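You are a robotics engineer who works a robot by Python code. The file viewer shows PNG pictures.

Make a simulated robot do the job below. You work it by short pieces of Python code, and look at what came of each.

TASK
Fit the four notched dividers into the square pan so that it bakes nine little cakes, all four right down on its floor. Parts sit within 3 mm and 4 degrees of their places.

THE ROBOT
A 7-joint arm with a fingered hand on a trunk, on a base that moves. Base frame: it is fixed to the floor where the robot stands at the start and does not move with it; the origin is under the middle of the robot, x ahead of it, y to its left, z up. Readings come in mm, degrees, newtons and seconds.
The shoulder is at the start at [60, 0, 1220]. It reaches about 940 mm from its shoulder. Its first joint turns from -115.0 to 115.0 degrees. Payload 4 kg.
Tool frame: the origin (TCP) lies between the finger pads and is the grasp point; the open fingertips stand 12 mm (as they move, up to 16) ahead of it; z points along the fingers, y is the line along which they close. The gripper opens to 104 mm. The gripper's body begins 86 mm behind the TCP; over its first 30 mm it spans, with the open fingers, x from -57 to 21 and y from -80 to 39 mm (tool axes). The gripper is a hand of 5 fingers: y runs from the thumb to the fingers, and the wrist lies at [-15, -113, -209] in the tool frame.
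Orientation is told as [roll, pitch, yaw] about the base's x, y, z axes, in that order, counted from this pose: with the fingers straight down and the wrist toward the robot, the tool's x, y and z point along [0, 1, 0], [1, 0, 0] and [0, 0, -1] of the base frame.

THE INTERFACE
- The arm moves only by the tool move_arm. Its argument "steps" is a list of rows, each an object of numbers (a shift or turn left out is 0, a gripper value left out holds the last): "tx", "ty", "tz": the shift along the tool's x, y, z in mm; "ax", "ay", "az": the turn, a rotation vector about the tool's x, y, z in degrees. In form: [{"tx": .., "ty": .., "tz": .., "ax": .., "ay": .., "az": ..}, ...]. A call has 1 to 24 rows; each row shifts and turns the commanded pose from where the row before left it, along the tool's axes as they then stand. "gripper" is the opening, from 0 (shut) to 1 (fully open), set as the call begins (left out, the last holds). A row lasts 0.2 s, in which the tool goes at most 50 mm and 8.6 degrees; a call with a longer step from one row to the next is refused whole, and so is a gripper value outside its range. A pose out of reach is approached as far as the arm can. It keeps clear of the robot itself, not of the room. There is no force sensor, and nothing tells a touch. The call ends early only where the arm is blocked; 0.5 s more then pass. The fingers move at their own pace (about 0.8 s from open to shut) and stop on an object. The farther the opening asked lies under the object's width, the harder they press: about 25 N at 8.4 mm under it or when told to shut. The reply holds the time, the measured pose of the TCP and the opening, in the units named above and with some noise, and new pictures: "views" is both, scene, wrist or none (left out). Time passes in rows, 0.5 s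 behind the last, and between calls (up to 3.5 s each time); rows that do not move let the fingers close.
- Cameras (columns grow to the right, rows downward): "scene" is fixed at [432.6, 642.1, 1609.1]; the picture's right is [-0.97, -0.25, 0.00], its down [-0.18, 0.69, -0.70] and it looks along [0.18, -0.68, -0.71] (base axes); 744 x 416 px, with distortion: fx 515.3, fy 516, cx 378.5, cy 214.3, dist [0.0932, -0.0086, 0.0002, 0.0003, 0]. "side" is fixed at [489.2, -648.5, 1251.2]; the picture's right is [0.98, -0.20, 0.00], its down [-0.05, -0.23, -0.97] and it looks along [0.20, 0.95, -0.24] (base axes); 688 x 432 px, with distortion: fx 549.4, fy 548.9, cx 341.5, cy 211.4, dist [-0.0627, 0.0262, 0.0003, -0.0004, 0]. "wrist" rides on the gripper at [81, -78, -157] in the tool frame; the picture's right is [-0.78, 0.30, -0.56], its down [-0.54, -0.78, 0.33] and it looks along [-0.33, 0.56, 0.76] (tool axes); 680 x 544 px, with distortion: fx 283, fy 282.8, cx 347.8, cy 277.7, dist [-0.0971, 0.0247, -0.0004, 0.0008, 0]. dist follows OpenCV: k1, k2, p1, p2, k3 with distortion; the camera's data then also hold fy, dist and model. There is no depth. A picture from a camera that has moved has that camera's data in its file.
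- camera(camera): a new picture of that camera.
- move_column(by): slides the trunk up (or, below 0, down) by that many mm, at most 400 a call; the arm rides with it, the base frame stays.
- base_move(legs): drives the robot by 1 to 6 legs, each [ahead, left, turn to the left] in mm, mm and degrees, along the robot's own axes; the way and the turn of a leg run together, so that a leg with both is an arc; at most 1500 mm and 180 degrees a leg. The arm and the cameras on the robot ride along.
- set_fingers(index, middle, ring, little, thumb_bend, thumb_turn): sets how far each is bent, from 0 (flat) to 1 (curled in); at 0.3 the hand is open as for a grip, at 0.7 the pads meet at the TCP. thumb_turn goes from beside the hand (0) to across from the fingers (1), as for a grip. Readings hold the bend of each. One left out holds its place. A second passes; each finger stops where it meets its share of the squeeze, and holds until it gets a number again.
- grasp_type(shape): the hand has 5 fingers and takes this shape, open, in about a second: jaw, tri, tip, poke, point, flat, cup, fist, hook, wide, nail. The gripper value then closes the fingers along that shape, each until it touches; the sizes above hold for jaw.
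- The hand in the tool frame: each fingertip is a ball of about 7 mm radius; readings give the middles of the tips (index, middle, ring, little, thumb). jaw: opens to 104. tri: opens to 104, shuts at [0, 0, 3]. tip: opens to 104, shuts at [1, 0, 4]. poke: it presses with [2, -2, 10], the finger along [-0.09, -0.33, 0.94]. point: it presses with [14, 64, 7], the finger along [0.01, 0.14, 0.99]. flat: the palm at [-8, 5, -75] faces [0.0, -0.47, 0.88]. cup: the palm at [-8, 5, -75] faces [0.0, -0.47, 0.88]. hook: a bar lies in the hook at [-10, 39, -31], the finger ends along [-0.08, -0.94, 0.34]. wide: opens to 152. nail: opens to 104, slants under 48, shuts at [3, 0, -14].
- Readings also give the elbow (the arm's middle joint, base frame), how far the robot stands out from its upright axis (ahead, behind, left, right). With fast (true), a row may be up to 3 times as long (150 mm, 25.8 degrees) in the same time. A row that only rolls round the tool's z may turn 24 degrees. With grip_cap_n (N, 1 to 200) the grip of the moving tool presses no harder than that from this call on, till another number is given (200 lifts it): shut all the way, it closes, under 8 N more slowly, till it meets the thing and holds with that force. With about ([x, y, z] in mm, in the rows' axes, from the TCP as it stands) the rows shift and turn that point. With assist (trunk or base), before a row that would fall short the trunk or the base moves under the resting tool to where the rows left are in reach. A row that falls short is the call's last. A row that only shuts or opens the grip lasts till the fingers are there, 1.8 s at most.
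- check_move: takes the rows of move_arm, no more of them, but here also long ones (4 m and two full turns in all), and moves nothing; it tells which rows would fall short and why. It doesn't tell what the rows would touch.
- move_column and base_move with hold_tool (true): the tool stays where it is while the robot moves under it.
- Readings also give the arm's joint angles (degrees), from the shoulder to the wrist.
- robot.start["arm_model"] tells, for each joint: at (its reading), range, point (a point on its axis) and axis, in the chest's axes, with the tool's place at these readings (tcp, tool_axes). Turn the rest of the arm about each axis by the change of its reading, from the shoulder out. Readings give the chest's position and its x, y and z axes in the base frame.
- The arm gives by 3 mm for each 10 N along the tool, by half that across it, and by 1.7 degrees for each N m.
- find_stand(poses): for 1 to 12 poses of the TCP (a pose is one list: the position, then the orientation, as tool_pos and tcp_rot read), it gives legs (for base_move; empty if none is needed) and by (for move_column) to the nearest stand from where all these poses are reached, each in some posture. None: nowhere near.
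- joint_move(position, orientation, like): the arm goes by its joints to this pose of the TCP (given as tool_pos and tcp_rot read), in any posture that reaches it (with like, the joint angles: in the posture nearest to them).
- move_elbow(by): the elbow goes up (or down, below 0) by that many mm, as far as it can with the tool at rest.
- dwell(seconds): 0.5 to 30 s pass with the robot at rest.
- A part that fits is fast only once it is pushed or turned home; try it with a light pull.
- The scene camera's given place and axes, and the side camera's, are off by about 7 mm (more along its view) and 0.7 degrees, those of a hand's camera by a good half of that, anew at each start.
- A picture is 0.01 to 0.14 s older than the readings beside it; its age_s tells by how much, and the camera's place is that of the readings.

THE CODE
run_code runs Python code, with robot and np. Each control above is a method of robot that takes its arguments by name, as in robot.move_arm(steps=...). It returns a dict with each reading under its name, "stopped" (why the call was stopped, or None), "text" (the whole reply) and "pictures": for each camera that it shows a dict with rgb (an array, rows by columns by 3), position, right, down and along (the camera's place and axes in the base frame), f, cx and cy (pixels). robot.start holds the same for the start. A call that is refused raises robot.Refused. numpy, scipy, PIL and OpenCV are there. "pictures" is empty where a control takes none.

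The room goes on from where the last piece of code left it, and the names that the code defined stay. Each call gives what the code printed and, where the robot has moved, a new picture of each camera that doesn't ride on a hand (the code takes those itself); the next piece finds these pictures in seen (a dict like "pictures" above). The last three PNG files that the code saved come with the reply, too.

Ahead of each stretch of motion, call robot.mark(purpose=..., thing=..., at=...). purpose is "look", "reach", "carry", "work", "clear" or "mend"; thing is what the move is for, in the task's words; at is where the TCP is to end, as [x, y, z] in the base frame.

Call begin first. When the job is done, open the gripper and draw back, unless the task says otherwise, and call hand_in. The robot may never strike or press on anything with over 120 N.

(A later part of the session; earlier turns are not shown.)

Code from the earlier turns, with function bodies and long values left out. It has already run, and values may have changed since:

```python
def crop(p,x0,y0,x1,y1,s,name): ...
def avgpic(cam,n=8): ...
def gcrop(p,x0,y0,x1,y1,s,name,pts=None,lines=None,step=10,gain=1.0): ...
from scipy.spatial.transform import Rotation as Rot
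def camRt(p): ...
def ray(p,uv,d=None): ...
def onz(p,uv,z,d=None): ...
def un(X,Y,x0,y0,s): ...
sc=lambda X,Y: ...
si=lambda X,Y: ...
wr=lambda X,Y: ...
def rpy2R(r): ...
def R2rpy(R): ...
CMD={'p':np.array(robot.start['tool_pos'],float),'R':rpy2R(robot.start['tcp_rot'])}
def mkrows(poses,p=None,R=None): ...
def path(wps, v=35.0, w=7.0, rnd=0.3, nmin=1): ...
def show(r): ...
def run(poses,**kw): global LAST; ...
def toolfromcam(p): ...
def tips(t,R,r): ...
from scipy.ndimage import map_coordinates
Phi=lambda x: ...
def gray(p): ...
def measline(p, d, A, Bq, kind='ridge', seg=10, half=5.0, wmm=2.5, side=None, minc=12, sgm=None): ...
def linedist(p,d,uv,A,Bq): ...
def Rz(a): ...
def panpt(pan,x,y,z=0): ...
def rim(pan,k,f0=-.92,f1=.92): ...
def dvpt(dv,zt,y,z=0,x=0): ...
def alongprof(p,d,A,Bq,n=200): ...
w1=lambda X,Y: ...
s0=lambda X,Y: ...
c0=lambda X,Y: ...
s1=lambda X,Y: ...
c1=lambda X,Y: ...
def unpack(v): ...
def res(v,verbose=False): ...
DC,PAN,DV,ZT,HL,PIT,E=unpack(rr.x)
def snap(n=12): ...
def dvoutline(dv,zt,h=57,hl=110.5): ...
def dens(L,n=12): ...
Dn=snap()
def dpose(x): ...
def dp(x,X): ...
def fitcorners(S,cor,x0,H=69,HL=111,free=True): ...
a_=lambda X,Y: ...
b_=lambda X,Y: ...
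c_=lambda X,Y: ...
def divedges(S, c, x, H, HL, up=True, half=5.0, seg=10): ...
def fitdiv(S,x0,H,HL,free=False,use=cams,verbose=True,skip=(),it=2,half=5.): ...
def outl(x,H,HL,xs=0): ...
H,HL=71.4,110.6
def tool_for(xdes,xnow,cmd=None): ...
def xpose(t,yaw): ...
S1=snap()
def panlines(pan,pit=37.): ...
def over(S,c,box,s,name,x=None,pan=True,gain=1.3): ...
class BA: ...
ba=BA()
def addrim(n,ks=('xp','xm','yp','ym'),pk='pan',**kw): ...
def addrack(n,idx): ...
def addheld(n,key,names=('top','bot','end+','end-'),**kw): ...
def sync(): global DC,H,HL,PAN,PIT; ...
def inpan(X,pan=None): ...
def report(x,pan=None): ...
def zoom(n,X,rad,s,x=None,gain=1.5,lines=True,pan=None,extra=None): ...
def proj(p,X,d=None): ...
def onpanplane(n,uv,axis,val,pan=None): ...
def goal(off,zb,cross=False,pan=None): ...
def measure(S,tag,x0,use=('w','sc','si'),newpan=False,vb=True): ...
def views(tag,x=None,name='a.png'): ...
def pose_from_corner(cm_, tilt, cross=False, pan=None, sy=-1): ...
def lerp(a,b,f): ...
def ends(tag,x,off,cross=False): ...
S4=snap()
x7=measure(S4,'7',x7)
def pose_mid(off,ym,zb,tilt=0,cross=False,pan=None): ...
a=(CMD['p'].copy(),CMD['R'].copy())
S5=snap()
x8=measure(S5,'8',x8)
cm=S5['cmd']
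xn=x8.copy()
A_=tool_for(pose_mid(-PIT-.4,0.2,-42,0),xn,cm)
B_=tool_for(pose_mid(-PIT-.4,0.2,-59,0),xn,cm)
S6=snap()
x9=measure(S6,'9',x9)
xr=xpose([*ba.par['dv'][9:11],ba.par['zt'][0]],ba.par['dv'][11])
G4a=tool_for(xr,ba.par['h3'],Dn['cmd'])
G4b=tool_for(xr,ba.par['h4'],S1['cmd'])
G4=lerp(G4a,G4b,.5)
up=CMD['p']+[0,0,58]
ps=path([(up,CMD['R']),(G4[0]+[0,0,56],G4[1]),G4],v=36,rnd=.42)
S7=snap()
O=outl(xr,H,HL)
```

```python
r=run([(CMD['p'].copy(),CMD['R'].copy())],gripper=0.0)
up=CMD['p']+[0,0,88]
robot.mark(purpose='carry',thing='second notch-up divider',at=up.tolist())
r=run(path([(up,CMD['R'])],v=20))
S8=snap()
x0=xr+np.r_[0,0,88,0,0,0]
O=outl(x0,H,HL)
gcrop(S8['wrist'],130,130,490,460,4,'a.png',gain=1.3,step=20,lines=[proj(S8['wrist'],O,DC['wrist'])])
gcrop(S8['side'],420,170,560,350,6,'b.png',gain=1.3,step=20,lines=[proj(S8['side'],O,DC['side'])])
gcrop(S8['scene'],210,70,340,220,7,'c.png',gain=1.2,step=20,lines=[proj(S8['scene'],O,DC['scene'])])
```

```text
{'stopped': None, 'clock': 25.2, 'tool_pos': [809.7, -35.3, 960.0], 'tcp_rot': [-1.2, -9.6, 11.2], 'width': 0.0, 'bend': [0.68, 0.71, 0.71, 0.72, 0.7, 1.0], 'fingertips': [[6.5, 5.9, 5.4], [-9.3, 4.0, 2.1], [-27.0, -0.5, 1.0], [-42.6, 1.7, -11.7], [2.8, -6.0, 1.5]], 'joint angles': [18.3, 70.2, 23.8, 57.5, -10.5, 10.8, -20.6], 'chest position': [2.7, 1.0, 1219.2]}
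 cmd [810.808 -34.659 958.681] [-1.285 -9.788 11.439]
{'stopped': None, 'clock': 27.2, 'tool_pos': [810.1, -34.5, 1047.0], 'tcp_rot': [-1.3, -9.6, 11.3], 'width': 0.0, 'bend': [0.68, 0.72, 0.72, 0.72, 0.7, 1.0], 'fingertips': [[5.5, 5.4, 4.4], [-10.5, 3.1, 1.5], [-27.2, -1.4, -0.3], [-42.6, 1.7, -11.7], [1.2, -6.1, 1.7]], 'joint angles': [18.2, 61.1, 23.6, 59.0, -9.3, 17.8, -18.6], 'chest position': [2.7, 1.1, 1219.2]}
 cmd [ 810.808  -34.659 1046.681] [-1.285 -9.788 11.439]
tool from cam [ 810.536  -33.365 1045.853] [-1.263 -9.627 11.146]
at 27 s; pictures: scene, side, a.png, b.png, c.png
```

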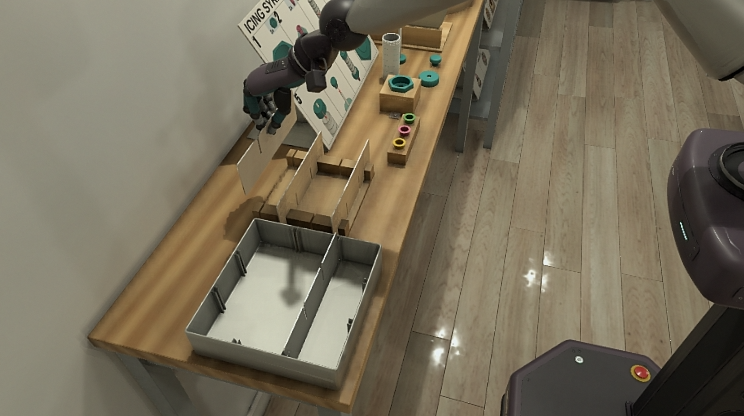

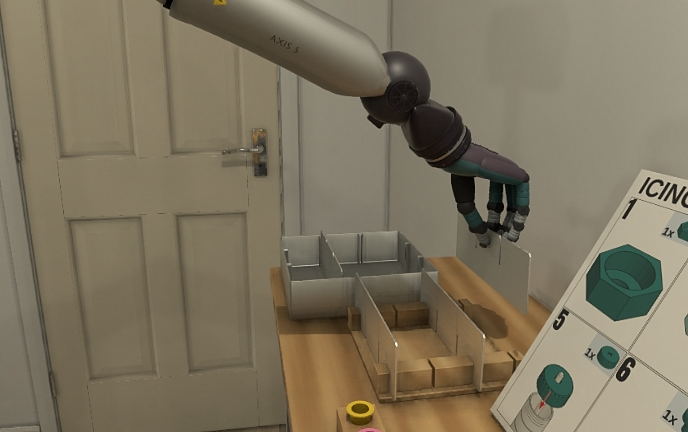

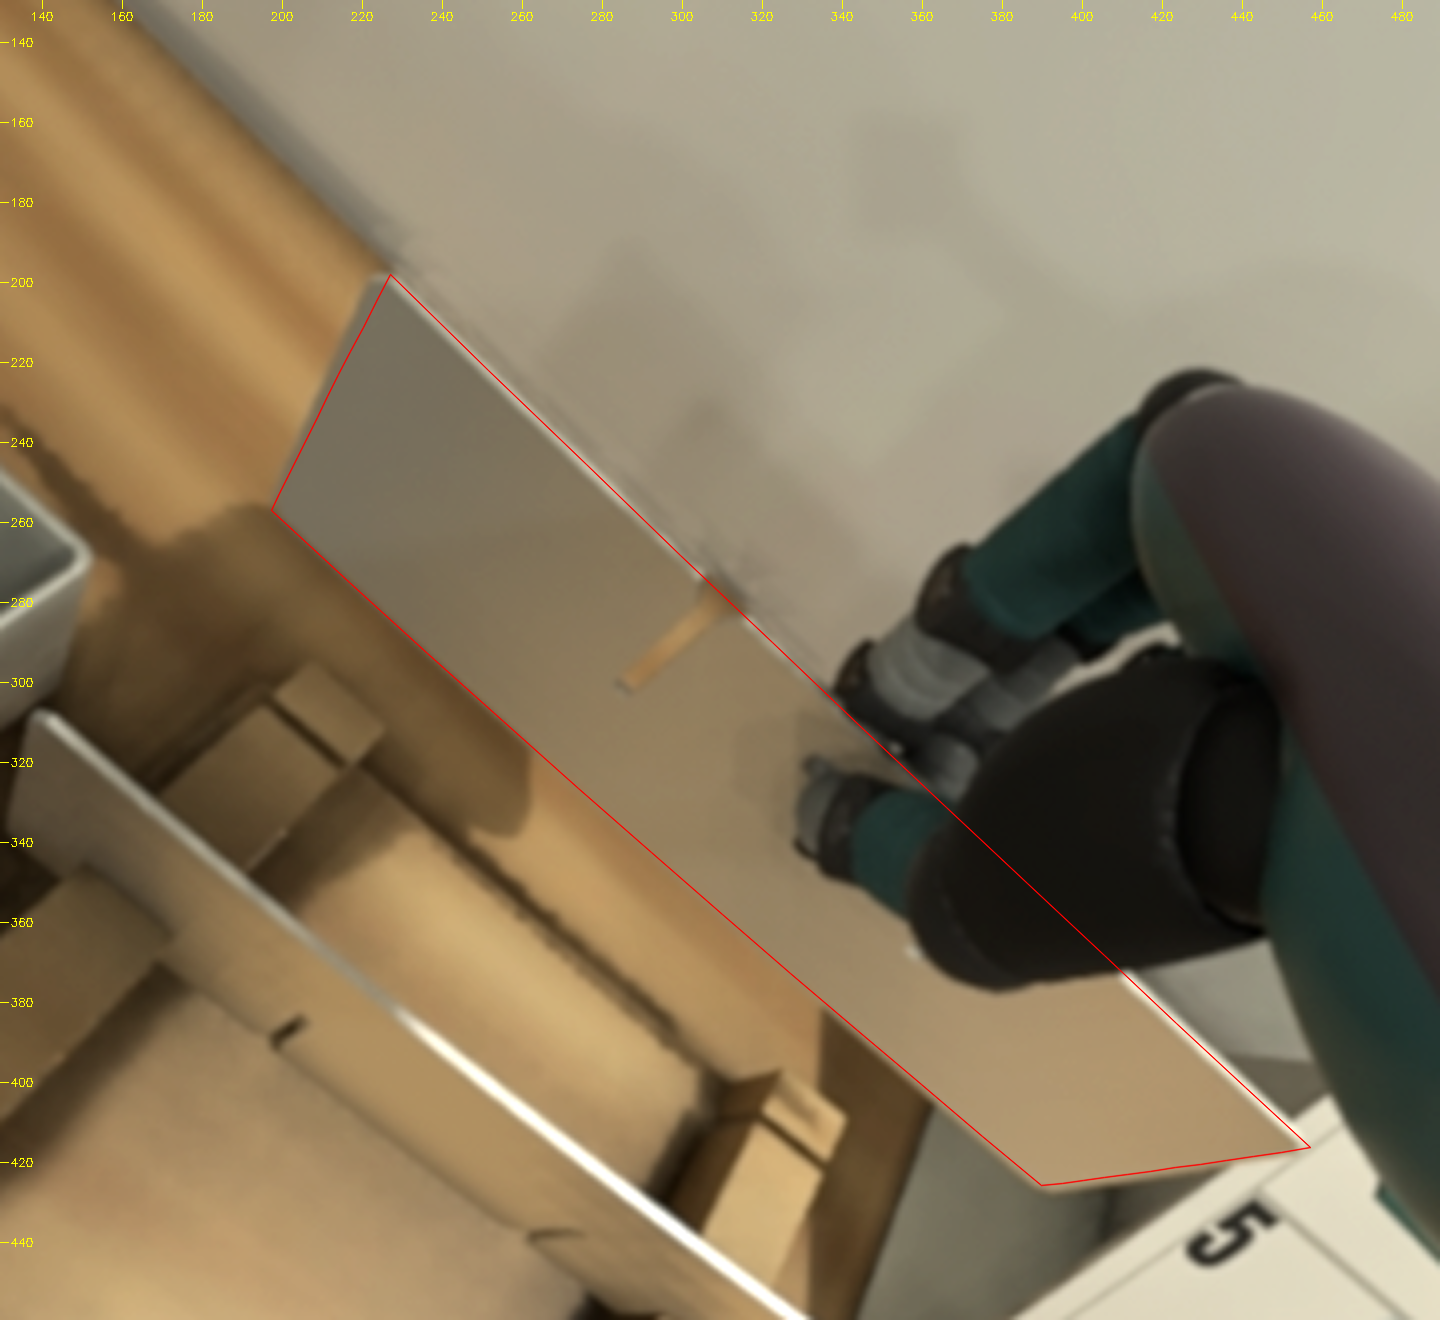

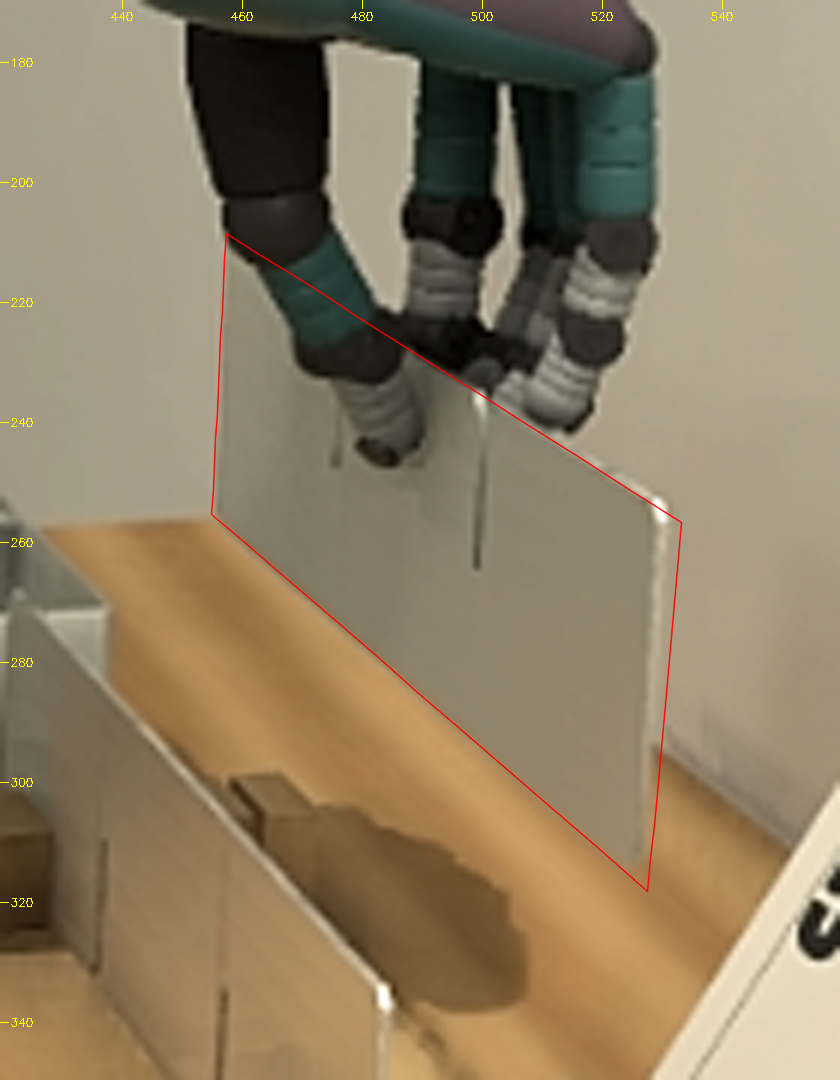

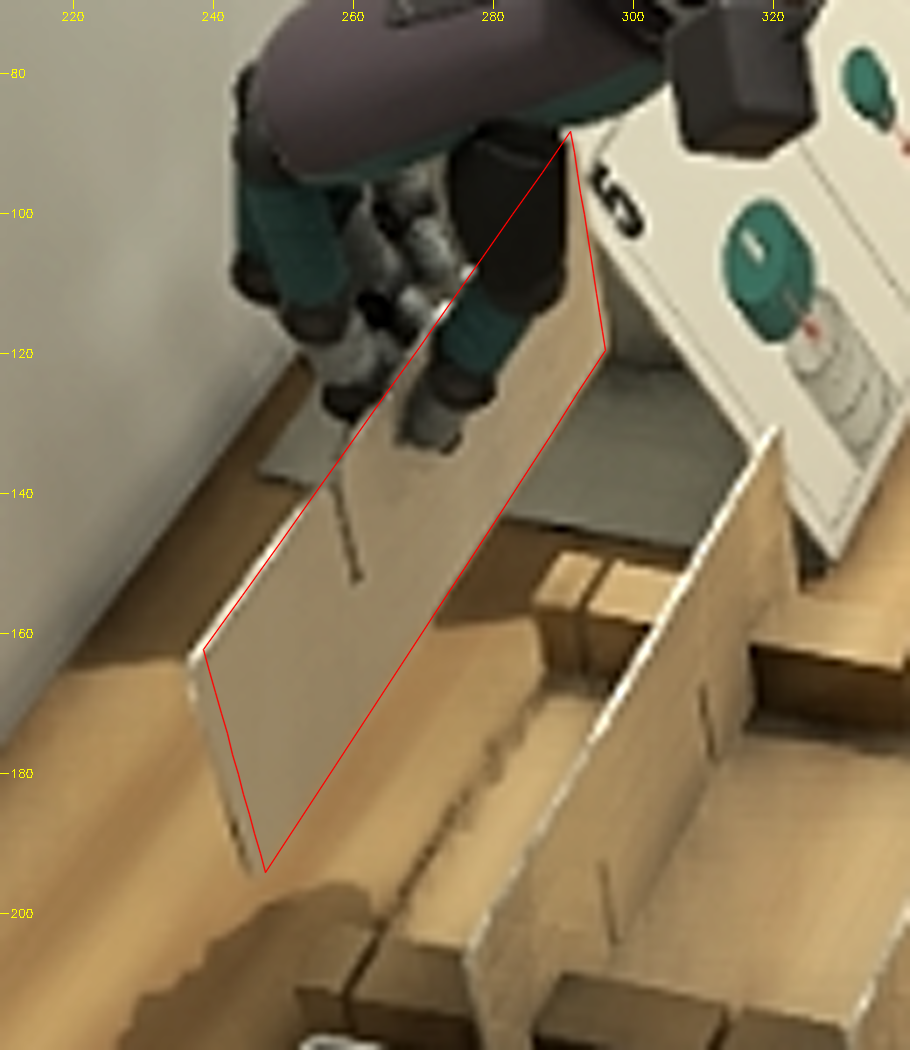

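```python
def measline(p,d,A,Bq,kind='ridge',seg=10,half=5.,wmm=2.5,side=None,minc=12,sgm=None):
    A=np.array(A,float);Bq=np.array(Bq,float); G=p['rgbf']; Hh,W=G.shape[:2]
    uv=proj(p,A+np.linspace(0,1,50)[:,None]*(Bq-A),d); L=np.linalg.norm(np.diff(uv,axis=0),axis=1).sum()
    if L>3000: return np.zeros((0,6))
    n=max(1,int(L/seg)); out=[]; s=np.arange(-half,half+.01,.25); S0=np.arange(-half+2,half-2+.01,.04)
    for i in range(n):
        ts=np.linspace(i/n,(i+1)/n,13); X=A+ts[:,None]*(Bq-A); q=proj(p,X,d)
        if q.min()<half+1 or q[:,0].max()>W-half-2 or q[:,1].max()>Hh-half-2: continue
        tg=q[-1]-q[0]; tg/=np.linalg.norm(tg); nm=np.array([-tg[1],tg[0]])
        P=q[:,None,:]+s[None,:,None]*nm
        pr=np.stack([map_coordinates(G[...,k],[P[...,1],P[...,0]],order=1).mean(0) for k in range(3)],1)
        best=None; w=1.5
        if side is not None: w=max(.6,abs((proj(p,X[6]+side*wmm/2,d)[0]-proj(p,X[6]-side*wmm/2,d)[0])@nm))
        for sg in ([.5,.65,.85,1.1,1.4] if sgm is None else [sgm]):
            u=s[None,:]-S0[:,None]
            if kind=='edge': a=Phi(u/sg); M=np.stack([1-a,a],2)
            else: a=Phi((u+w/2)/sg); b=Phi((u-w/2)/sg); M=np.stack([1-a,a-b,b],2)
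            c=np.linalg.solve(M.transpose(0,2,1)@M+1e-9*np.eye(M.shape[2]),M.transpose(0,2,1)@pr); e=np.sqrt(((M@c-pr)**2).mean((1,2))); cm_=c.mean(2)
            if kind=='edge': con=np.linalg.norm(c[:,1]-c[:,0],axis=1)/np.sqrt(3)
            elif kind=='ridge': con=cm_[:,1]-np.maximum(cm_[:,0],cm_[:,2])
            elif kind=='valley': con=np.minimum(cm_[:,0],cm_[:,2])-cm_[:,1]
            e=np.where(con>0,e,1e9); j=e.argmin()
            if best is None or e[j]<best[0]: best=(e[j],S0[j],con[j],sg)
        if best[2]>minc and best[0]<(.25 if kind=='valley' else .15)*best[2] and abs(best[1])<half-2.1: out.append(np.r_[q[6]+best[1]*nm,best[0],best[2],best[3],best[1]])
    return np.array(out).reshape(-1,6)
ba.add('th',[2.8],[.4]); ba.add('rf',[106.,37.4],[1.,1.])
def addheld(n,key,names=('top','bot','end+','end-'),zr=(.12,.88),**kw):
    x=ba.par[key]; t,R=dpose(x); cam=R.T@(ray(ba.V[n][0],[[0,0]],ba.d(n))[0]-t); sx=np.sign(cam[0]); three=[(.03,.29),(.38,.62),(.71,.97)]
    th=ba.par['th'][0]
    if 'top' in names: ba.line(n,key+'top',lambda q:tuple(dp(q[key],[[0,-q['dim'][1],0],[0,q['dim'][1],0]])),'ridge',three,side=R[:,0],wmm=th,minc=8,sg=.2,**kw)
    if 'bot' in names: ba.line(n,key+'bot',lambda q:tuple(dp(q[key],[[sx*q['th'][0]/2,-q['dim'][1],-q['dim'][0]],[sx*q['th'][0]/2,q['dim'][1],-q['dim'][0]]])),'edge',three,minc=8,sg=.25,**kw)
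    for sy,nm in((1,'end+'),(-1,'end-')):
        if nm not in names: continue
        if cam[1]*sy>HL and ba.V[n][1]=='side':
            ba.line(n,key+nm,lambda q,sy=sy:tuple(dp(q[key],[[0,sy*q['dim'][1],0],[0,sy*q['dim'][1],-q['dim'][0]]])),'ridge',[zr],side=R[:,0],wmm=th,minc=6,sg=.25,seg=7,**kw)
        else:
            xs=(-sx if cam[1]*sy>HL else sx)/2
            ba.line(n,key+nm,lambda q,xs=xs,sy=sy:tuple(dp(q[key],[[xs*q['th'][0],sy*q['dim'][1],0],[xs*q['th'][0],sy*q['dim'][1],-q['dim'][0]]])),'edge',[zr],minc=6,sg=.25,**kw)
def addslots(n,which,**kw):
    for k,s_ in which:
        e=1 if k[1]=='p' else -1
        f=(lambda q,z,e=e,s_=s_:panpt(q['pan'],e*q['rf'][0],s_*q['rf'][1],z)) if k[0]=='x' else (lambda q,z,e=e,s_=s_:panpt(q['pan'],s_*q['rf'][1],e*q['rf'][0],z))
        ba.line(n,'slot%s%+d'%(k,s_),lambda q,f=f:(f(q,-14),f(q,-52)),'valley',[(0,1)],side=np.array([0,1.,0]) if k[0]=='x' else np.array([1.,0,0]),wmm=3.4,minc=6,half=3.6,sg=.25,**kw)
# drop the poorly seen in-slot poses
ba.L=[l for l in ba.L if not l[1].startswith(('h5','h6','h7','h8','h9'))]
for k in('h5','h6','h7','h8','h9'): ba.par.pop(k); ba.pri.pop(k)
for t_ in '56789':
    for k in('sc','si'): ba.V.pop(k+t_)
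for n in list(ba.pri):
    if n.startswith('E_'): ba.pri[n]=(np.zeros(6),np.array([.8,.8,.8,.1,.1,.1]))
def addviews(S,tag):
    for c,k in(('wrist','w'),('scene','sc'),('side','si')): ba.view(k+tag,S[c],c)
    ba.pri['E_w'+tag]=(np.zeros(6),np.array([.8,.8,.8,.1,.1,.1]))
addviews(S7,'10'); addviews(S8,'11')
ba.add('h11',x0+np.r_[0,1,0,0,0,-1],[5]*6); ba.add('s1',pose_mid(-PIT,0,-58),[2,2,2,.5,.3,.5])
for it in range(2):
    hf=6 if it==0 else 4
    for n in('w10','w11'): addrim(n,('xp','ym'),half=6); addrack(n,(0,2,3) if n=='w10' else (0,2))
    for n in('w11','sc11','si11'): addheld(n,'h11',half=hf)
    for n in('sc11','si11'): addheld(n,'s1',('top','bot') if n=='sc11' else ('top',),half=hf)
    for n in('w3','sc3','si3'): addheld(n,'h3',half=4)
    for n in('w4','sc4','si4'): addheld(n,'h4',half=4)
    for n in('w1','w2','w3'): addslots(n,[('xp',1),('xp',-1)])
    for n in('w4','w5','w6'): addslots(n,[('ym',-1),('xp',1)])
    for n in('w8','w9'): addslots(n,[('xp',1)])
    ba.solve(None if it else ['h11','s1','E_w10','E_w11'])
sync()
ba.res(ba.par,lambda n,name:name.startswith(('slot','h','s1')) or n in('w10','w11'))
for k in ba.par: print(k,ba.par[k],ba.sd[k])
report(ba.par['h4']); report(ba.par['s1'])
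```

```text
cost 172.1186820315857 1360
cost 139.92027061489202 1363
w10 rimxp 50 med 0.00 mad 0.06
w10 dv2 20 med -0.01 mad 0.05
w10 dv3 12 med -0.00 mad 0.03
w11 rimxp 22 med -0.00 mad 0.06
w11 dv0 6 med 0.06 mad 0.02
w11 dv2 19 med -0.07 mad 0.02
w11 h11top 15 med 0.03 mad 0.03
w11 h11bot 18 med 0.11 mad 0.06
w11 h11end+ 4 med 0.00 mad 0.07
w11 h11end- 4 med -0.07 mad 0.03
sc11 h11top 4 med -0.15 mad 0.11
sc11 h11bot 6 med 0.04 mad 0.05
sc11 h11end+ 1 med 0.07 mad 0.00
si11 h11top 2 med 0.04 mad 0.01
si11 h11bot 5 med -0.21 mad 0.16
si11 h11end+ 3 med -0.02 mad 0.00
si11 h11end- 2 med -0.03 mad 0.12
sc11 s1top 7 med 0.00 mad 0.02
sc11 s1bot 6 med 0.02 mad 0.03
si11 s1top 2 med -0.03 mad 0.01
w3 h3top 15 med 0.01 mad 0.05
w3 h3bot 17 med -0.04 mad 0.11
w3 h3end+ 4 med -0.00 mad 0.10
w3 h3end- 5 med 0.11 mad 0.12
sc3 h3top 4 med -0.09 mad 0.06
sc3 h3bot 4 med 0.05 mad 0.08
sc3 h3end+ 1 med -0.09 mad 0.00
sc3 h3end- 2 med -0.17 mad 0.04
si3 h3top 1 med -1.07 mad 0.00
si3 h3bot 3 med 0.01 mad 0.03
si3 h3end+ 1 med 0.00 mad 0.00
si3 h3end- 2 med 0.15 mad 0.21
w4 h4top 13 med 0.01 mad 0.04
w4 h4bot 17 med 0.13 mad 0.08
w4 h4end+ 5 med 0.03 mad 0.00
w4 h4end- 5 med -0.06 mad 0.12
sc4 h4top 4 med 0.11 mad 0.15
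sc4 h4bot 7 med 0.09 mad 0.03
sc4 h4end+ 2 med -0.02 mad 0.04
si4 h4top 1 med -0.28 mad 0.00
si4 h4bot 3 med -0.08 mad 0.11
si4 h4end+ 1 med -1.00 mad 0.00
si4 h4end- 1 med -0.05 mad 0.00
w1 slotxp+1 4 med -0.11 mad 0.02
w1 slotxp-1 2 med 0.06 mad 0.02
w2 slotxp+1 6 med -0.11 mad 0.04
w2 slotxp-1 3 med 0.06 mad 0.04
w3 slotxp+1 3 med -0.12 mad 0.01
w3 slotxp-1 2 med 0.08 mad 0.03
w4 slotym-1 2 med 0.27 mad 0.00
w4 slotxp+1 2 med 0.33 mad 0.01
w5 slotym-1 2 med 0.21 mad 0.04
w5 slotxp+1 2 med 0.24 mad 0.01
w6 slotym-1 2 med 0.17 mad 0.04
w6 slotxp+1 2 med 0.22 mad 0.01
w8 slotxp+1 2 med 0.26 mad 0.05
w9 slotxp+1 2 med 0.17 mad 0.02
D_scene [-2.371  1.531  0.448 -1.014  0.04   0.812] [1.776 1.811 1.589 0.115 0.11  0.086]
D_side [ 2.833  2.402  2.931 -0.339 -0.021  0.168] [1.328 0.878 1.43  0.055 0.106 0.077]
D_wrist [ 1.788  0.44  -4.55  -0.242 -0.48   0.024] [0.54  0.622 0.714 0.073 0.071 0.084]
pan [686.819 217.598  -1.787 953.715 114.074] [0.593 0.605 0.104 0.654 0.196]
dv [658.873 -27.726  -1.819 708.881 -30.21   -1.908 758.886 -31.515  -1.894 808.931 -33.118  -1.914] [0.414 0.75  0.109 0.447 0.642 0.12  0.496 0.974 0.111 0.562 0.69  0.119]
zt [970.305] [0.671]
dim [ 71.924 111.228  37.575] [0.449 0.283 0.331]
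E_w0 [ 0.357  0.77   0.3   -0.016 -0.065  0.07 ] [0.659 0.742 0.648 0.077 0.079 0.059]
E_w1 [ 0.393  0.05  -1.161 -0.03   0.01  -0.054] [0.459 0.433 0.419 0.074 0.072 0.052]
E_w2 [-0.245 -0.661 -0.16   0.003 -0.008  0.027] [0.418 0.45  0.418 0.079 0.07  0.054]
E_w3 [-0.522  0.284 -0.395  0.012  0.039 -0.072] [0.486 0.452 0.408 0.069 0.073 0.053]
E_w4 [ 0.747  0.477 -0.012 -0.019  0.026 -0.164] [0.529 0.452 0.384 0.062 0.082 0.058]
h3 [ 709.124  -29.7   1054.875    0.644    9.197  -15.088] [0.473 0.593 0.656 0.152 0.243 0.129]
h4 [ 650.344  219.937 1035.108   -0.48     1.316   -1.776] [0.622 0.658 0.697 0.168 0.245 0.148]
E_w5 [-0.404  1.347  0.446 -0.009  0.032  0.064] [0.5   0.45  0.383 0.06  0.08  0.065]
E_w6 [ 0.017 -0.215 -0.685 -0.019  0.003 -0.023] [0.483 0.417 0.385 0.06  0.078 0.063]
E_w7 [-0.248 -0.126  0.074  0.022 -0.01  -0.004] [0.481 0.403 0.375 0.059 0.077 0.062]
E_w8 [-0.03  -0.32   1.645  0.084  0.047  0.132] [0.499 0.406 0.379 0.062 0.087 0.074]
E_w9 [ 0.132 -0.481  1.023 -0.065 -0.094  0.023] [0.52  0.394 0.377 0.058 0.104 0.062]
th [2.516] [0.369]
rf [105.4   37.58] [0.284 0.116]
E_w10 [-0.096  0.084  0.074 -0.006 -0.009 -0.079] [0.649 0.636 0.51  0.093 0.094 0.055]
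E_w11 [ 0.184 -0.397 -0.654  0.025 -0.029  0.042] [0.514 0.564 0.455 0.088 0.089 0.063]
h11 [ 809.872  -29.65  1057.854   -1.284   -0.433   -3.113] [0.581 0.743 0.633 0.138 0.266 0.127]
s1 [649.618 218.775 967.083  -0.029  -0.02   -1.764] [0.819 1.999 1.698 0.469 0.217 0.227]
corners in pan frame (bot+,bot-,top+,top-)
 [[ -38.204  111.796    8.519]
 [ -38.14  -110.651   10.462]
 [ -36.562  112.424   80.421]
 [ -36.498 -110.022   82.364]]
corners in pan frame (bot+,bot-,top+,top-)
 [[ -37.238  111.207  -58.611]
 [ -37.15  -111.248  -58.499]
 [ -37.264  111.244   13.312]
 [ -37.175 -111.212   13.424]]
at 27 s; pictures: none, as the robot has not moved
```

```python
xh=pose_from_corner((PIT,109.8,5.5),-2.5,sy=1); report(xh)
T_=tool_for(xh,ba.par['h11'],S8['cmd']); print(T_[0],R2rpy(T_[1]))
ps=path([(np.r_[T_[0][:2],CMD['p'][2]],T_[1]),T_],v=34,rnd=.45); print(len(ps))
print(robot.check_move(steps=mkrows(ps))['text'])
robot.mark(purpose='carry',thing='second notch-up divider',at=(T_[0]-[0,0,68]).tolist())
r=run(ps)
S9=snap(16)
def measure(S,tag,x0,seated=(),slots=(),names=('top','bot','end+','end-'),zr=(.12,.88),vb=True,halves=(6,4),fr2=()):
    key='h'+tag; ba.add(key,x0,[5]*6); addviews(S,tag); fr=[key,'E_w'+tag]+list(fr2)
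    for it,hf in enumerate(halves):
        addrim('w'+tag,half=6 if it==0 else 5)
        for s_ in seated: addheld('w'+tag,s_,('top',),half=5)
        if it: addslots('w'+tag,slots)
        for k in('w','sc','si'): addheld(k+tag,key,names,zr=zr,half=hf)
        ba.solve(fr)
    if vb: ba.res(ba.par,lambda n,name:n in('w'+tag,'sc'+tag,'si'+tag))
    print(ba.par[key],ba.sd[key],'E',ba.par['E_w'+tag]); report(ba.par[key]); return ba.par[key]
x12=measure(S9,'12',xh,seated=['s1'],slots=[('ym',1),('yp',1),('xp',1)],fr2=['s1'])
ends('12',x12,PIT)
gcrop(ba.V['w12'][0],90,130,490,500,3,'c.png',gain=1.4,step=20,lines=[proj(ba.V['w12'][0],l,ba.d('w12')) for l in [outl(x12,H,HL)]])
```

```text
corners in pan frame (bot+,bot-,top+,top-)
 [[  37.575  109.8      5.5  ]
 [  37.575 -112.443   15.203]
 [  37.575  112.937   77.355]
 [  37.575 -109.306   87.058]]
[ 725.384  213.02  1024.849] [-2.371 -9.025 12.932]
10
every row is in reach
fingertips at the last pose, as now bent (base frame): [[729.0, 221.0, 1021.0], [729.0, 204.0, 1024.0], [728.0, 187.0, 1026.0], [733.0, 172.0, 1039.0], [718.0, 213.0, 1022.0]]
{'stopped': None, 'clock': 29.7, 'tool_pos': [724.3, 215.4, 1025.4], 'tcp_rot': [-2.2, -9.1, 13.1], 'width': 0.0, 'bend': [0.69, 0.72, 0.72, 0.72, 0.7, 1.0], 'fingertips': [[6.0, 5.3, 5.2], [-11.0, 3.1, 2.3], [-27.2, -1.4, -0.3], [-42.6, 1.7, -11.7], [1.2, -6.1, 1.7]], 'joint angles': [-24.5, 52.6, -9.7, 76.4, -3.6, 5.9, 11.6], 'chest position': [2.7, 2.0, 1219.4]}
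 cmd [ 725.384  213.02  1024.849] [-2.371 -9.025 12.932]
tool from cam [ 722.948  215.491 1026.249] [-2.126 -9.079 12.926]
cost 175.12269768185192 1465
cost 166.60691137837034 1490
w12 rimxp 5 med 0.08 mad 0.27
w12 rimxm 8 med -0.03 mad 0.04
w12 rimyp 12 med 0.02 mad 0.04
w12 rimym 13 med 0.01 mad 0.03
w12 s1top 17 med 0.00 mad 0.02
w12 slotym+1 2 med 0.08 mad 0.06
w12 slotyp+1 2 med -0.03 mad 0.09
w12 h12top 12 med -0.05 mad 0.06
w12 h12bot 12 med 0.14 mad 0.07
w12 h12end+ 4 med -0.02 mad 0.08
w12 h12end- 4 med 0.02 mad 0.20
sc12 h12top 6 med 0.05 mad 0.21
sc12 h12bot 6 med -0.05 mad 0.08
sc12 h12end+ 2 med -0.02 mad 0.01
sc12 h12end- 2 med 0.05 mad 0.01
si12 h12top 1 med -0.11 mad 0.00
si12 h12bot 3 med 0.10 mad 0.19
si12 h12end+ 2 med 1.07 mad 0.52
si12 h12end- 2 med 0.13 mad 0.02
[ 724.035  219.474 1036.701   -2.396   -0.311   -1.098] [0.2   0.262 0.239 0.149 0.157 0.09 ] E [-0.09  -0.858  1.619 -0.026  0.091  0.134]
corners in pan frame (bot+,bot-,top+,top-)
 [[  36.274  111.16     6.482]
 [  38.917 -111.085   15.771]
 [  35.818  114.158   78.341]
 [  38.462 -108.087   87.63 ]]
at 30 s; pictures: scene, side, a.png, b.png, c.png
```

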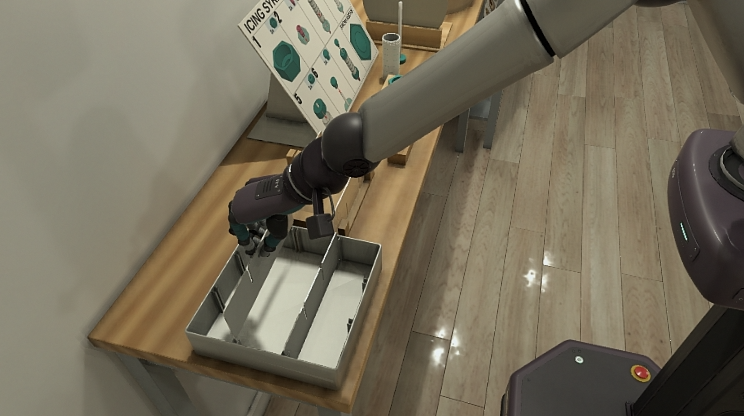

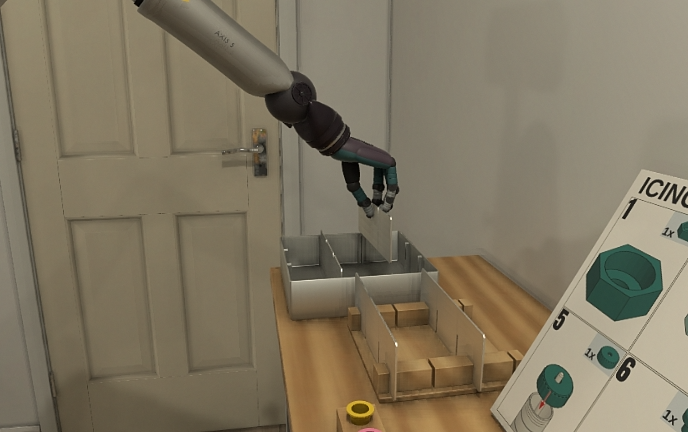

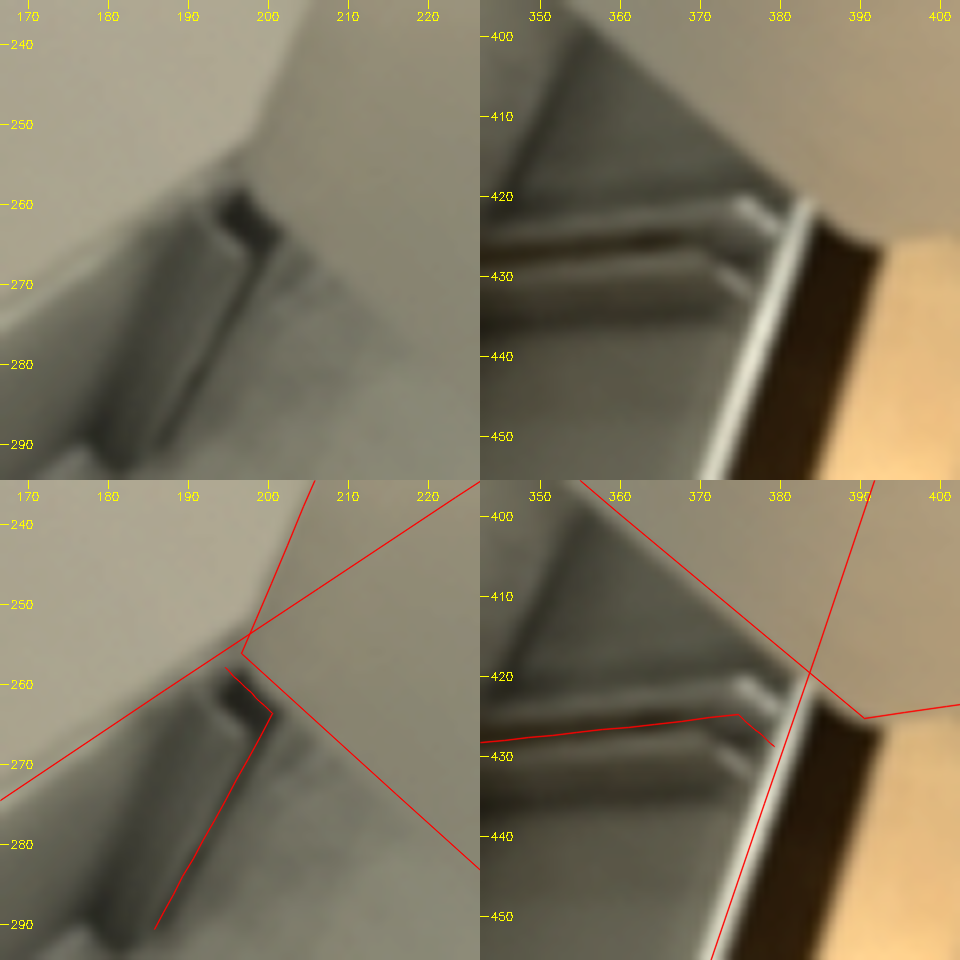

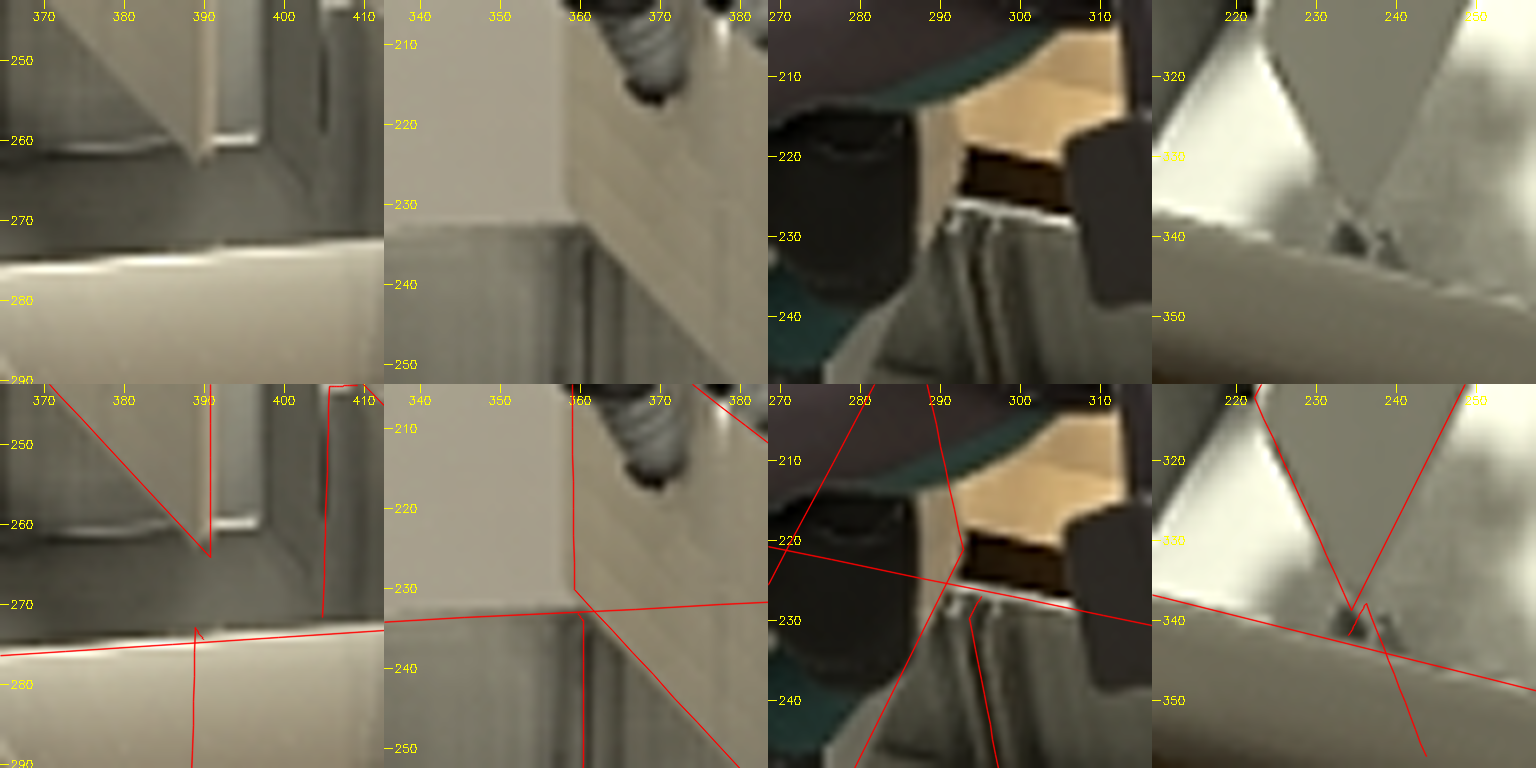

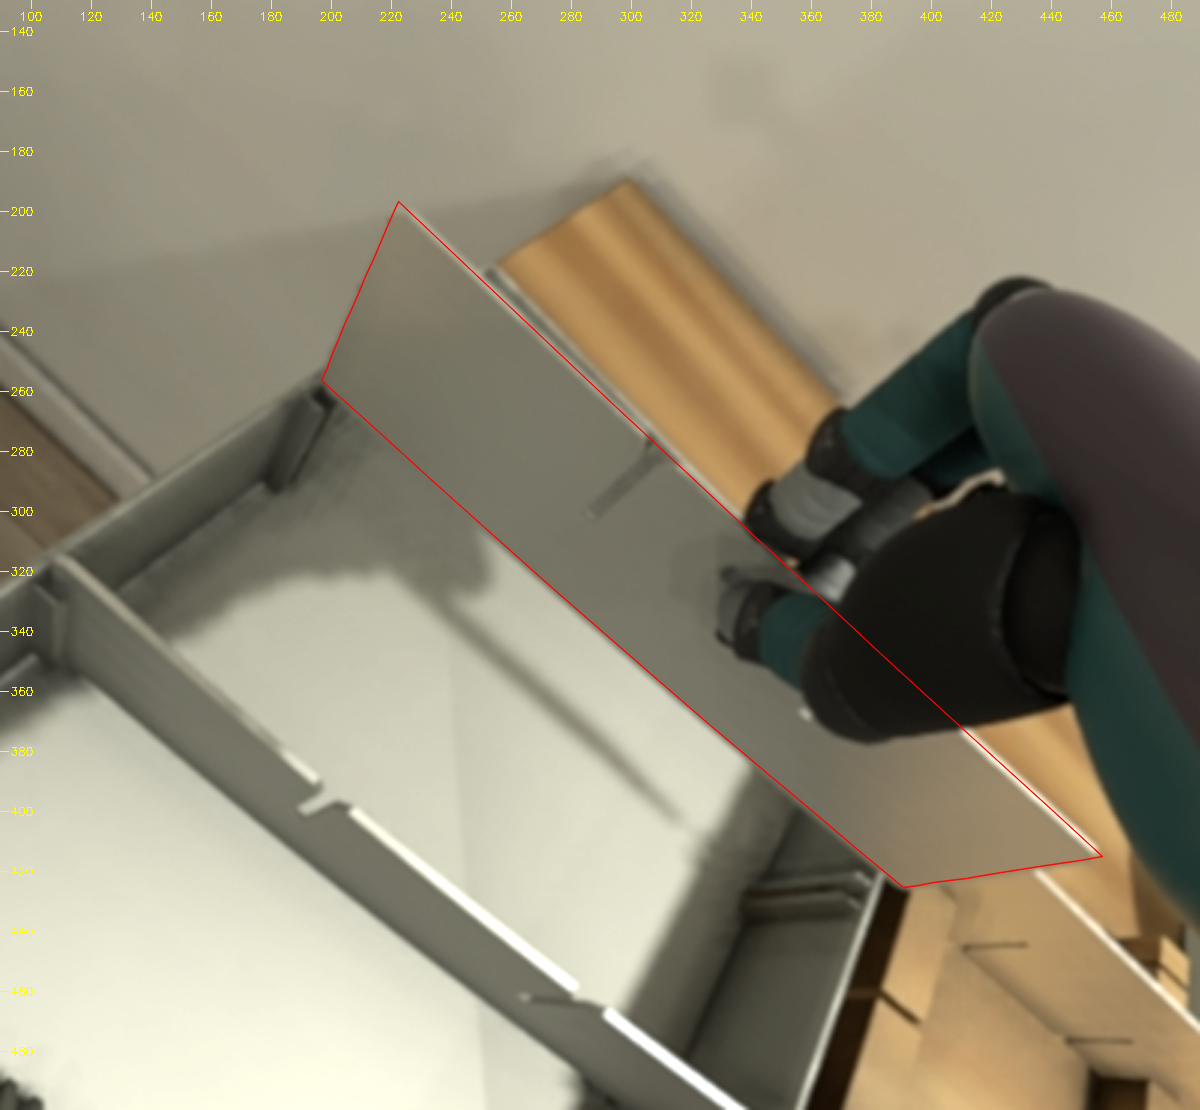

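```python
seq=[(110.2,4,-2.4),(110.2,0.5,-2.4),(110.4,-3,-2.4),(111.4,-5.5,-2.4),(111.8,-7,-1.6),(111.7,-8.5,-.7),(111.4,-12,0),(111.3,-17,0)]
ps=[tool_for(pose_from_corner((37.55,y,z),t,sy=1),x12,S9['cmd']) for y,z,t in seq]
r=run(ps)
S10=snap()
x13=measure(S10,'13',pose_mid(PIT,0,-17),seated=['s1'],zr=(.1,.65))
ends('13',x13,PIT)
gcrop(ba.V['w13'][0],90,130,490,500,3,'c.png',gain=1.4,step=20,lines=[proj(ba.V['w13'][0],l,ba.d('w13')) for l in [outl(x13,H,HL)]])
```

```text
{'stopped': None, 'clock': 31.7, 'tool_pos': [723.1, 212.2, 995.6], 'tcp_rot': [-0.3, -9.1, 12.0], 'width': 0.0, 'bend': [0.69, 0.72, 0.72, 0.72, 0.7, 1.0], 'fingertips': [[6.0, 5.3, 5.2], [-11.0, 3.1, 2.3], [-27.2, -1.4, -0.3], [-42.6, 1.7, -11.7], [1.2, -6.1, 1.7]], 'joint angles': [-22.3, 55.4, -7.6, 76.8, -3.1, 2.1, 11.7], 'chest position': [2.9, 2.1, 1219.4]}
 cmd [725.57  210.532 996.52 ] [ 0.064 -9.273 11.857]
tool from cam [723.321 212.392 995.486] [-0.075 -9.194 11.805]
cost 199.97814166416836 1620
cost 189.5478792065481 1625
w13 rimxp 11 med 0.05 mad 0.06
w13 rimxm 1 med -0.73 mad 0.00
w13 rimyp 23 med 0.08 mad 0.11
w13 rimym 14 med -0.03 mad 0.04
w13 s1top 22 med 0.02 mad 0.03
w13 h13top 17 med 0.01 mad 0.03
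w13 h13bot 13 med 0.13 mad 0.03
w13 h13end+ 3 med -0.05 mad 0.22
w13 h13end- 3 med 0.06 mad 0.18
sc13 h13top 4 med 0.01 mad 0.26
sc13 h13bot 4 med 0.08 mad 0.06
sc13 h13end+ 1 med 0.00 mad 0.00
si13 h13top 1 med -0.05 mad 0.00
si13 h13bot 2 med -0.13 mad 0.00
si13 h13end+ 1 med 0.97 mad 0.00
si13 h13end- 3 med 0.13 mad 0.04
[ 723.38   215.652 1006.731   -0.074   -0.603   -1.92 ] [0.22  0.252 0.273 0.163 0.158 0.104] E [-0.006 -0.303  0.856  0.049  0.035 -0.036]
corners in pan frame (bot+,bot-,top+,top-)
 [[  37.621  110.341  -19.028]
 [  37.103 -112.114  -18.781]
 [  36.863  110.422   52.892]
 [  36.345 -112.032   53.139]]
at 32 s; pictures: scene, side, a.png, b.png, c.png
```

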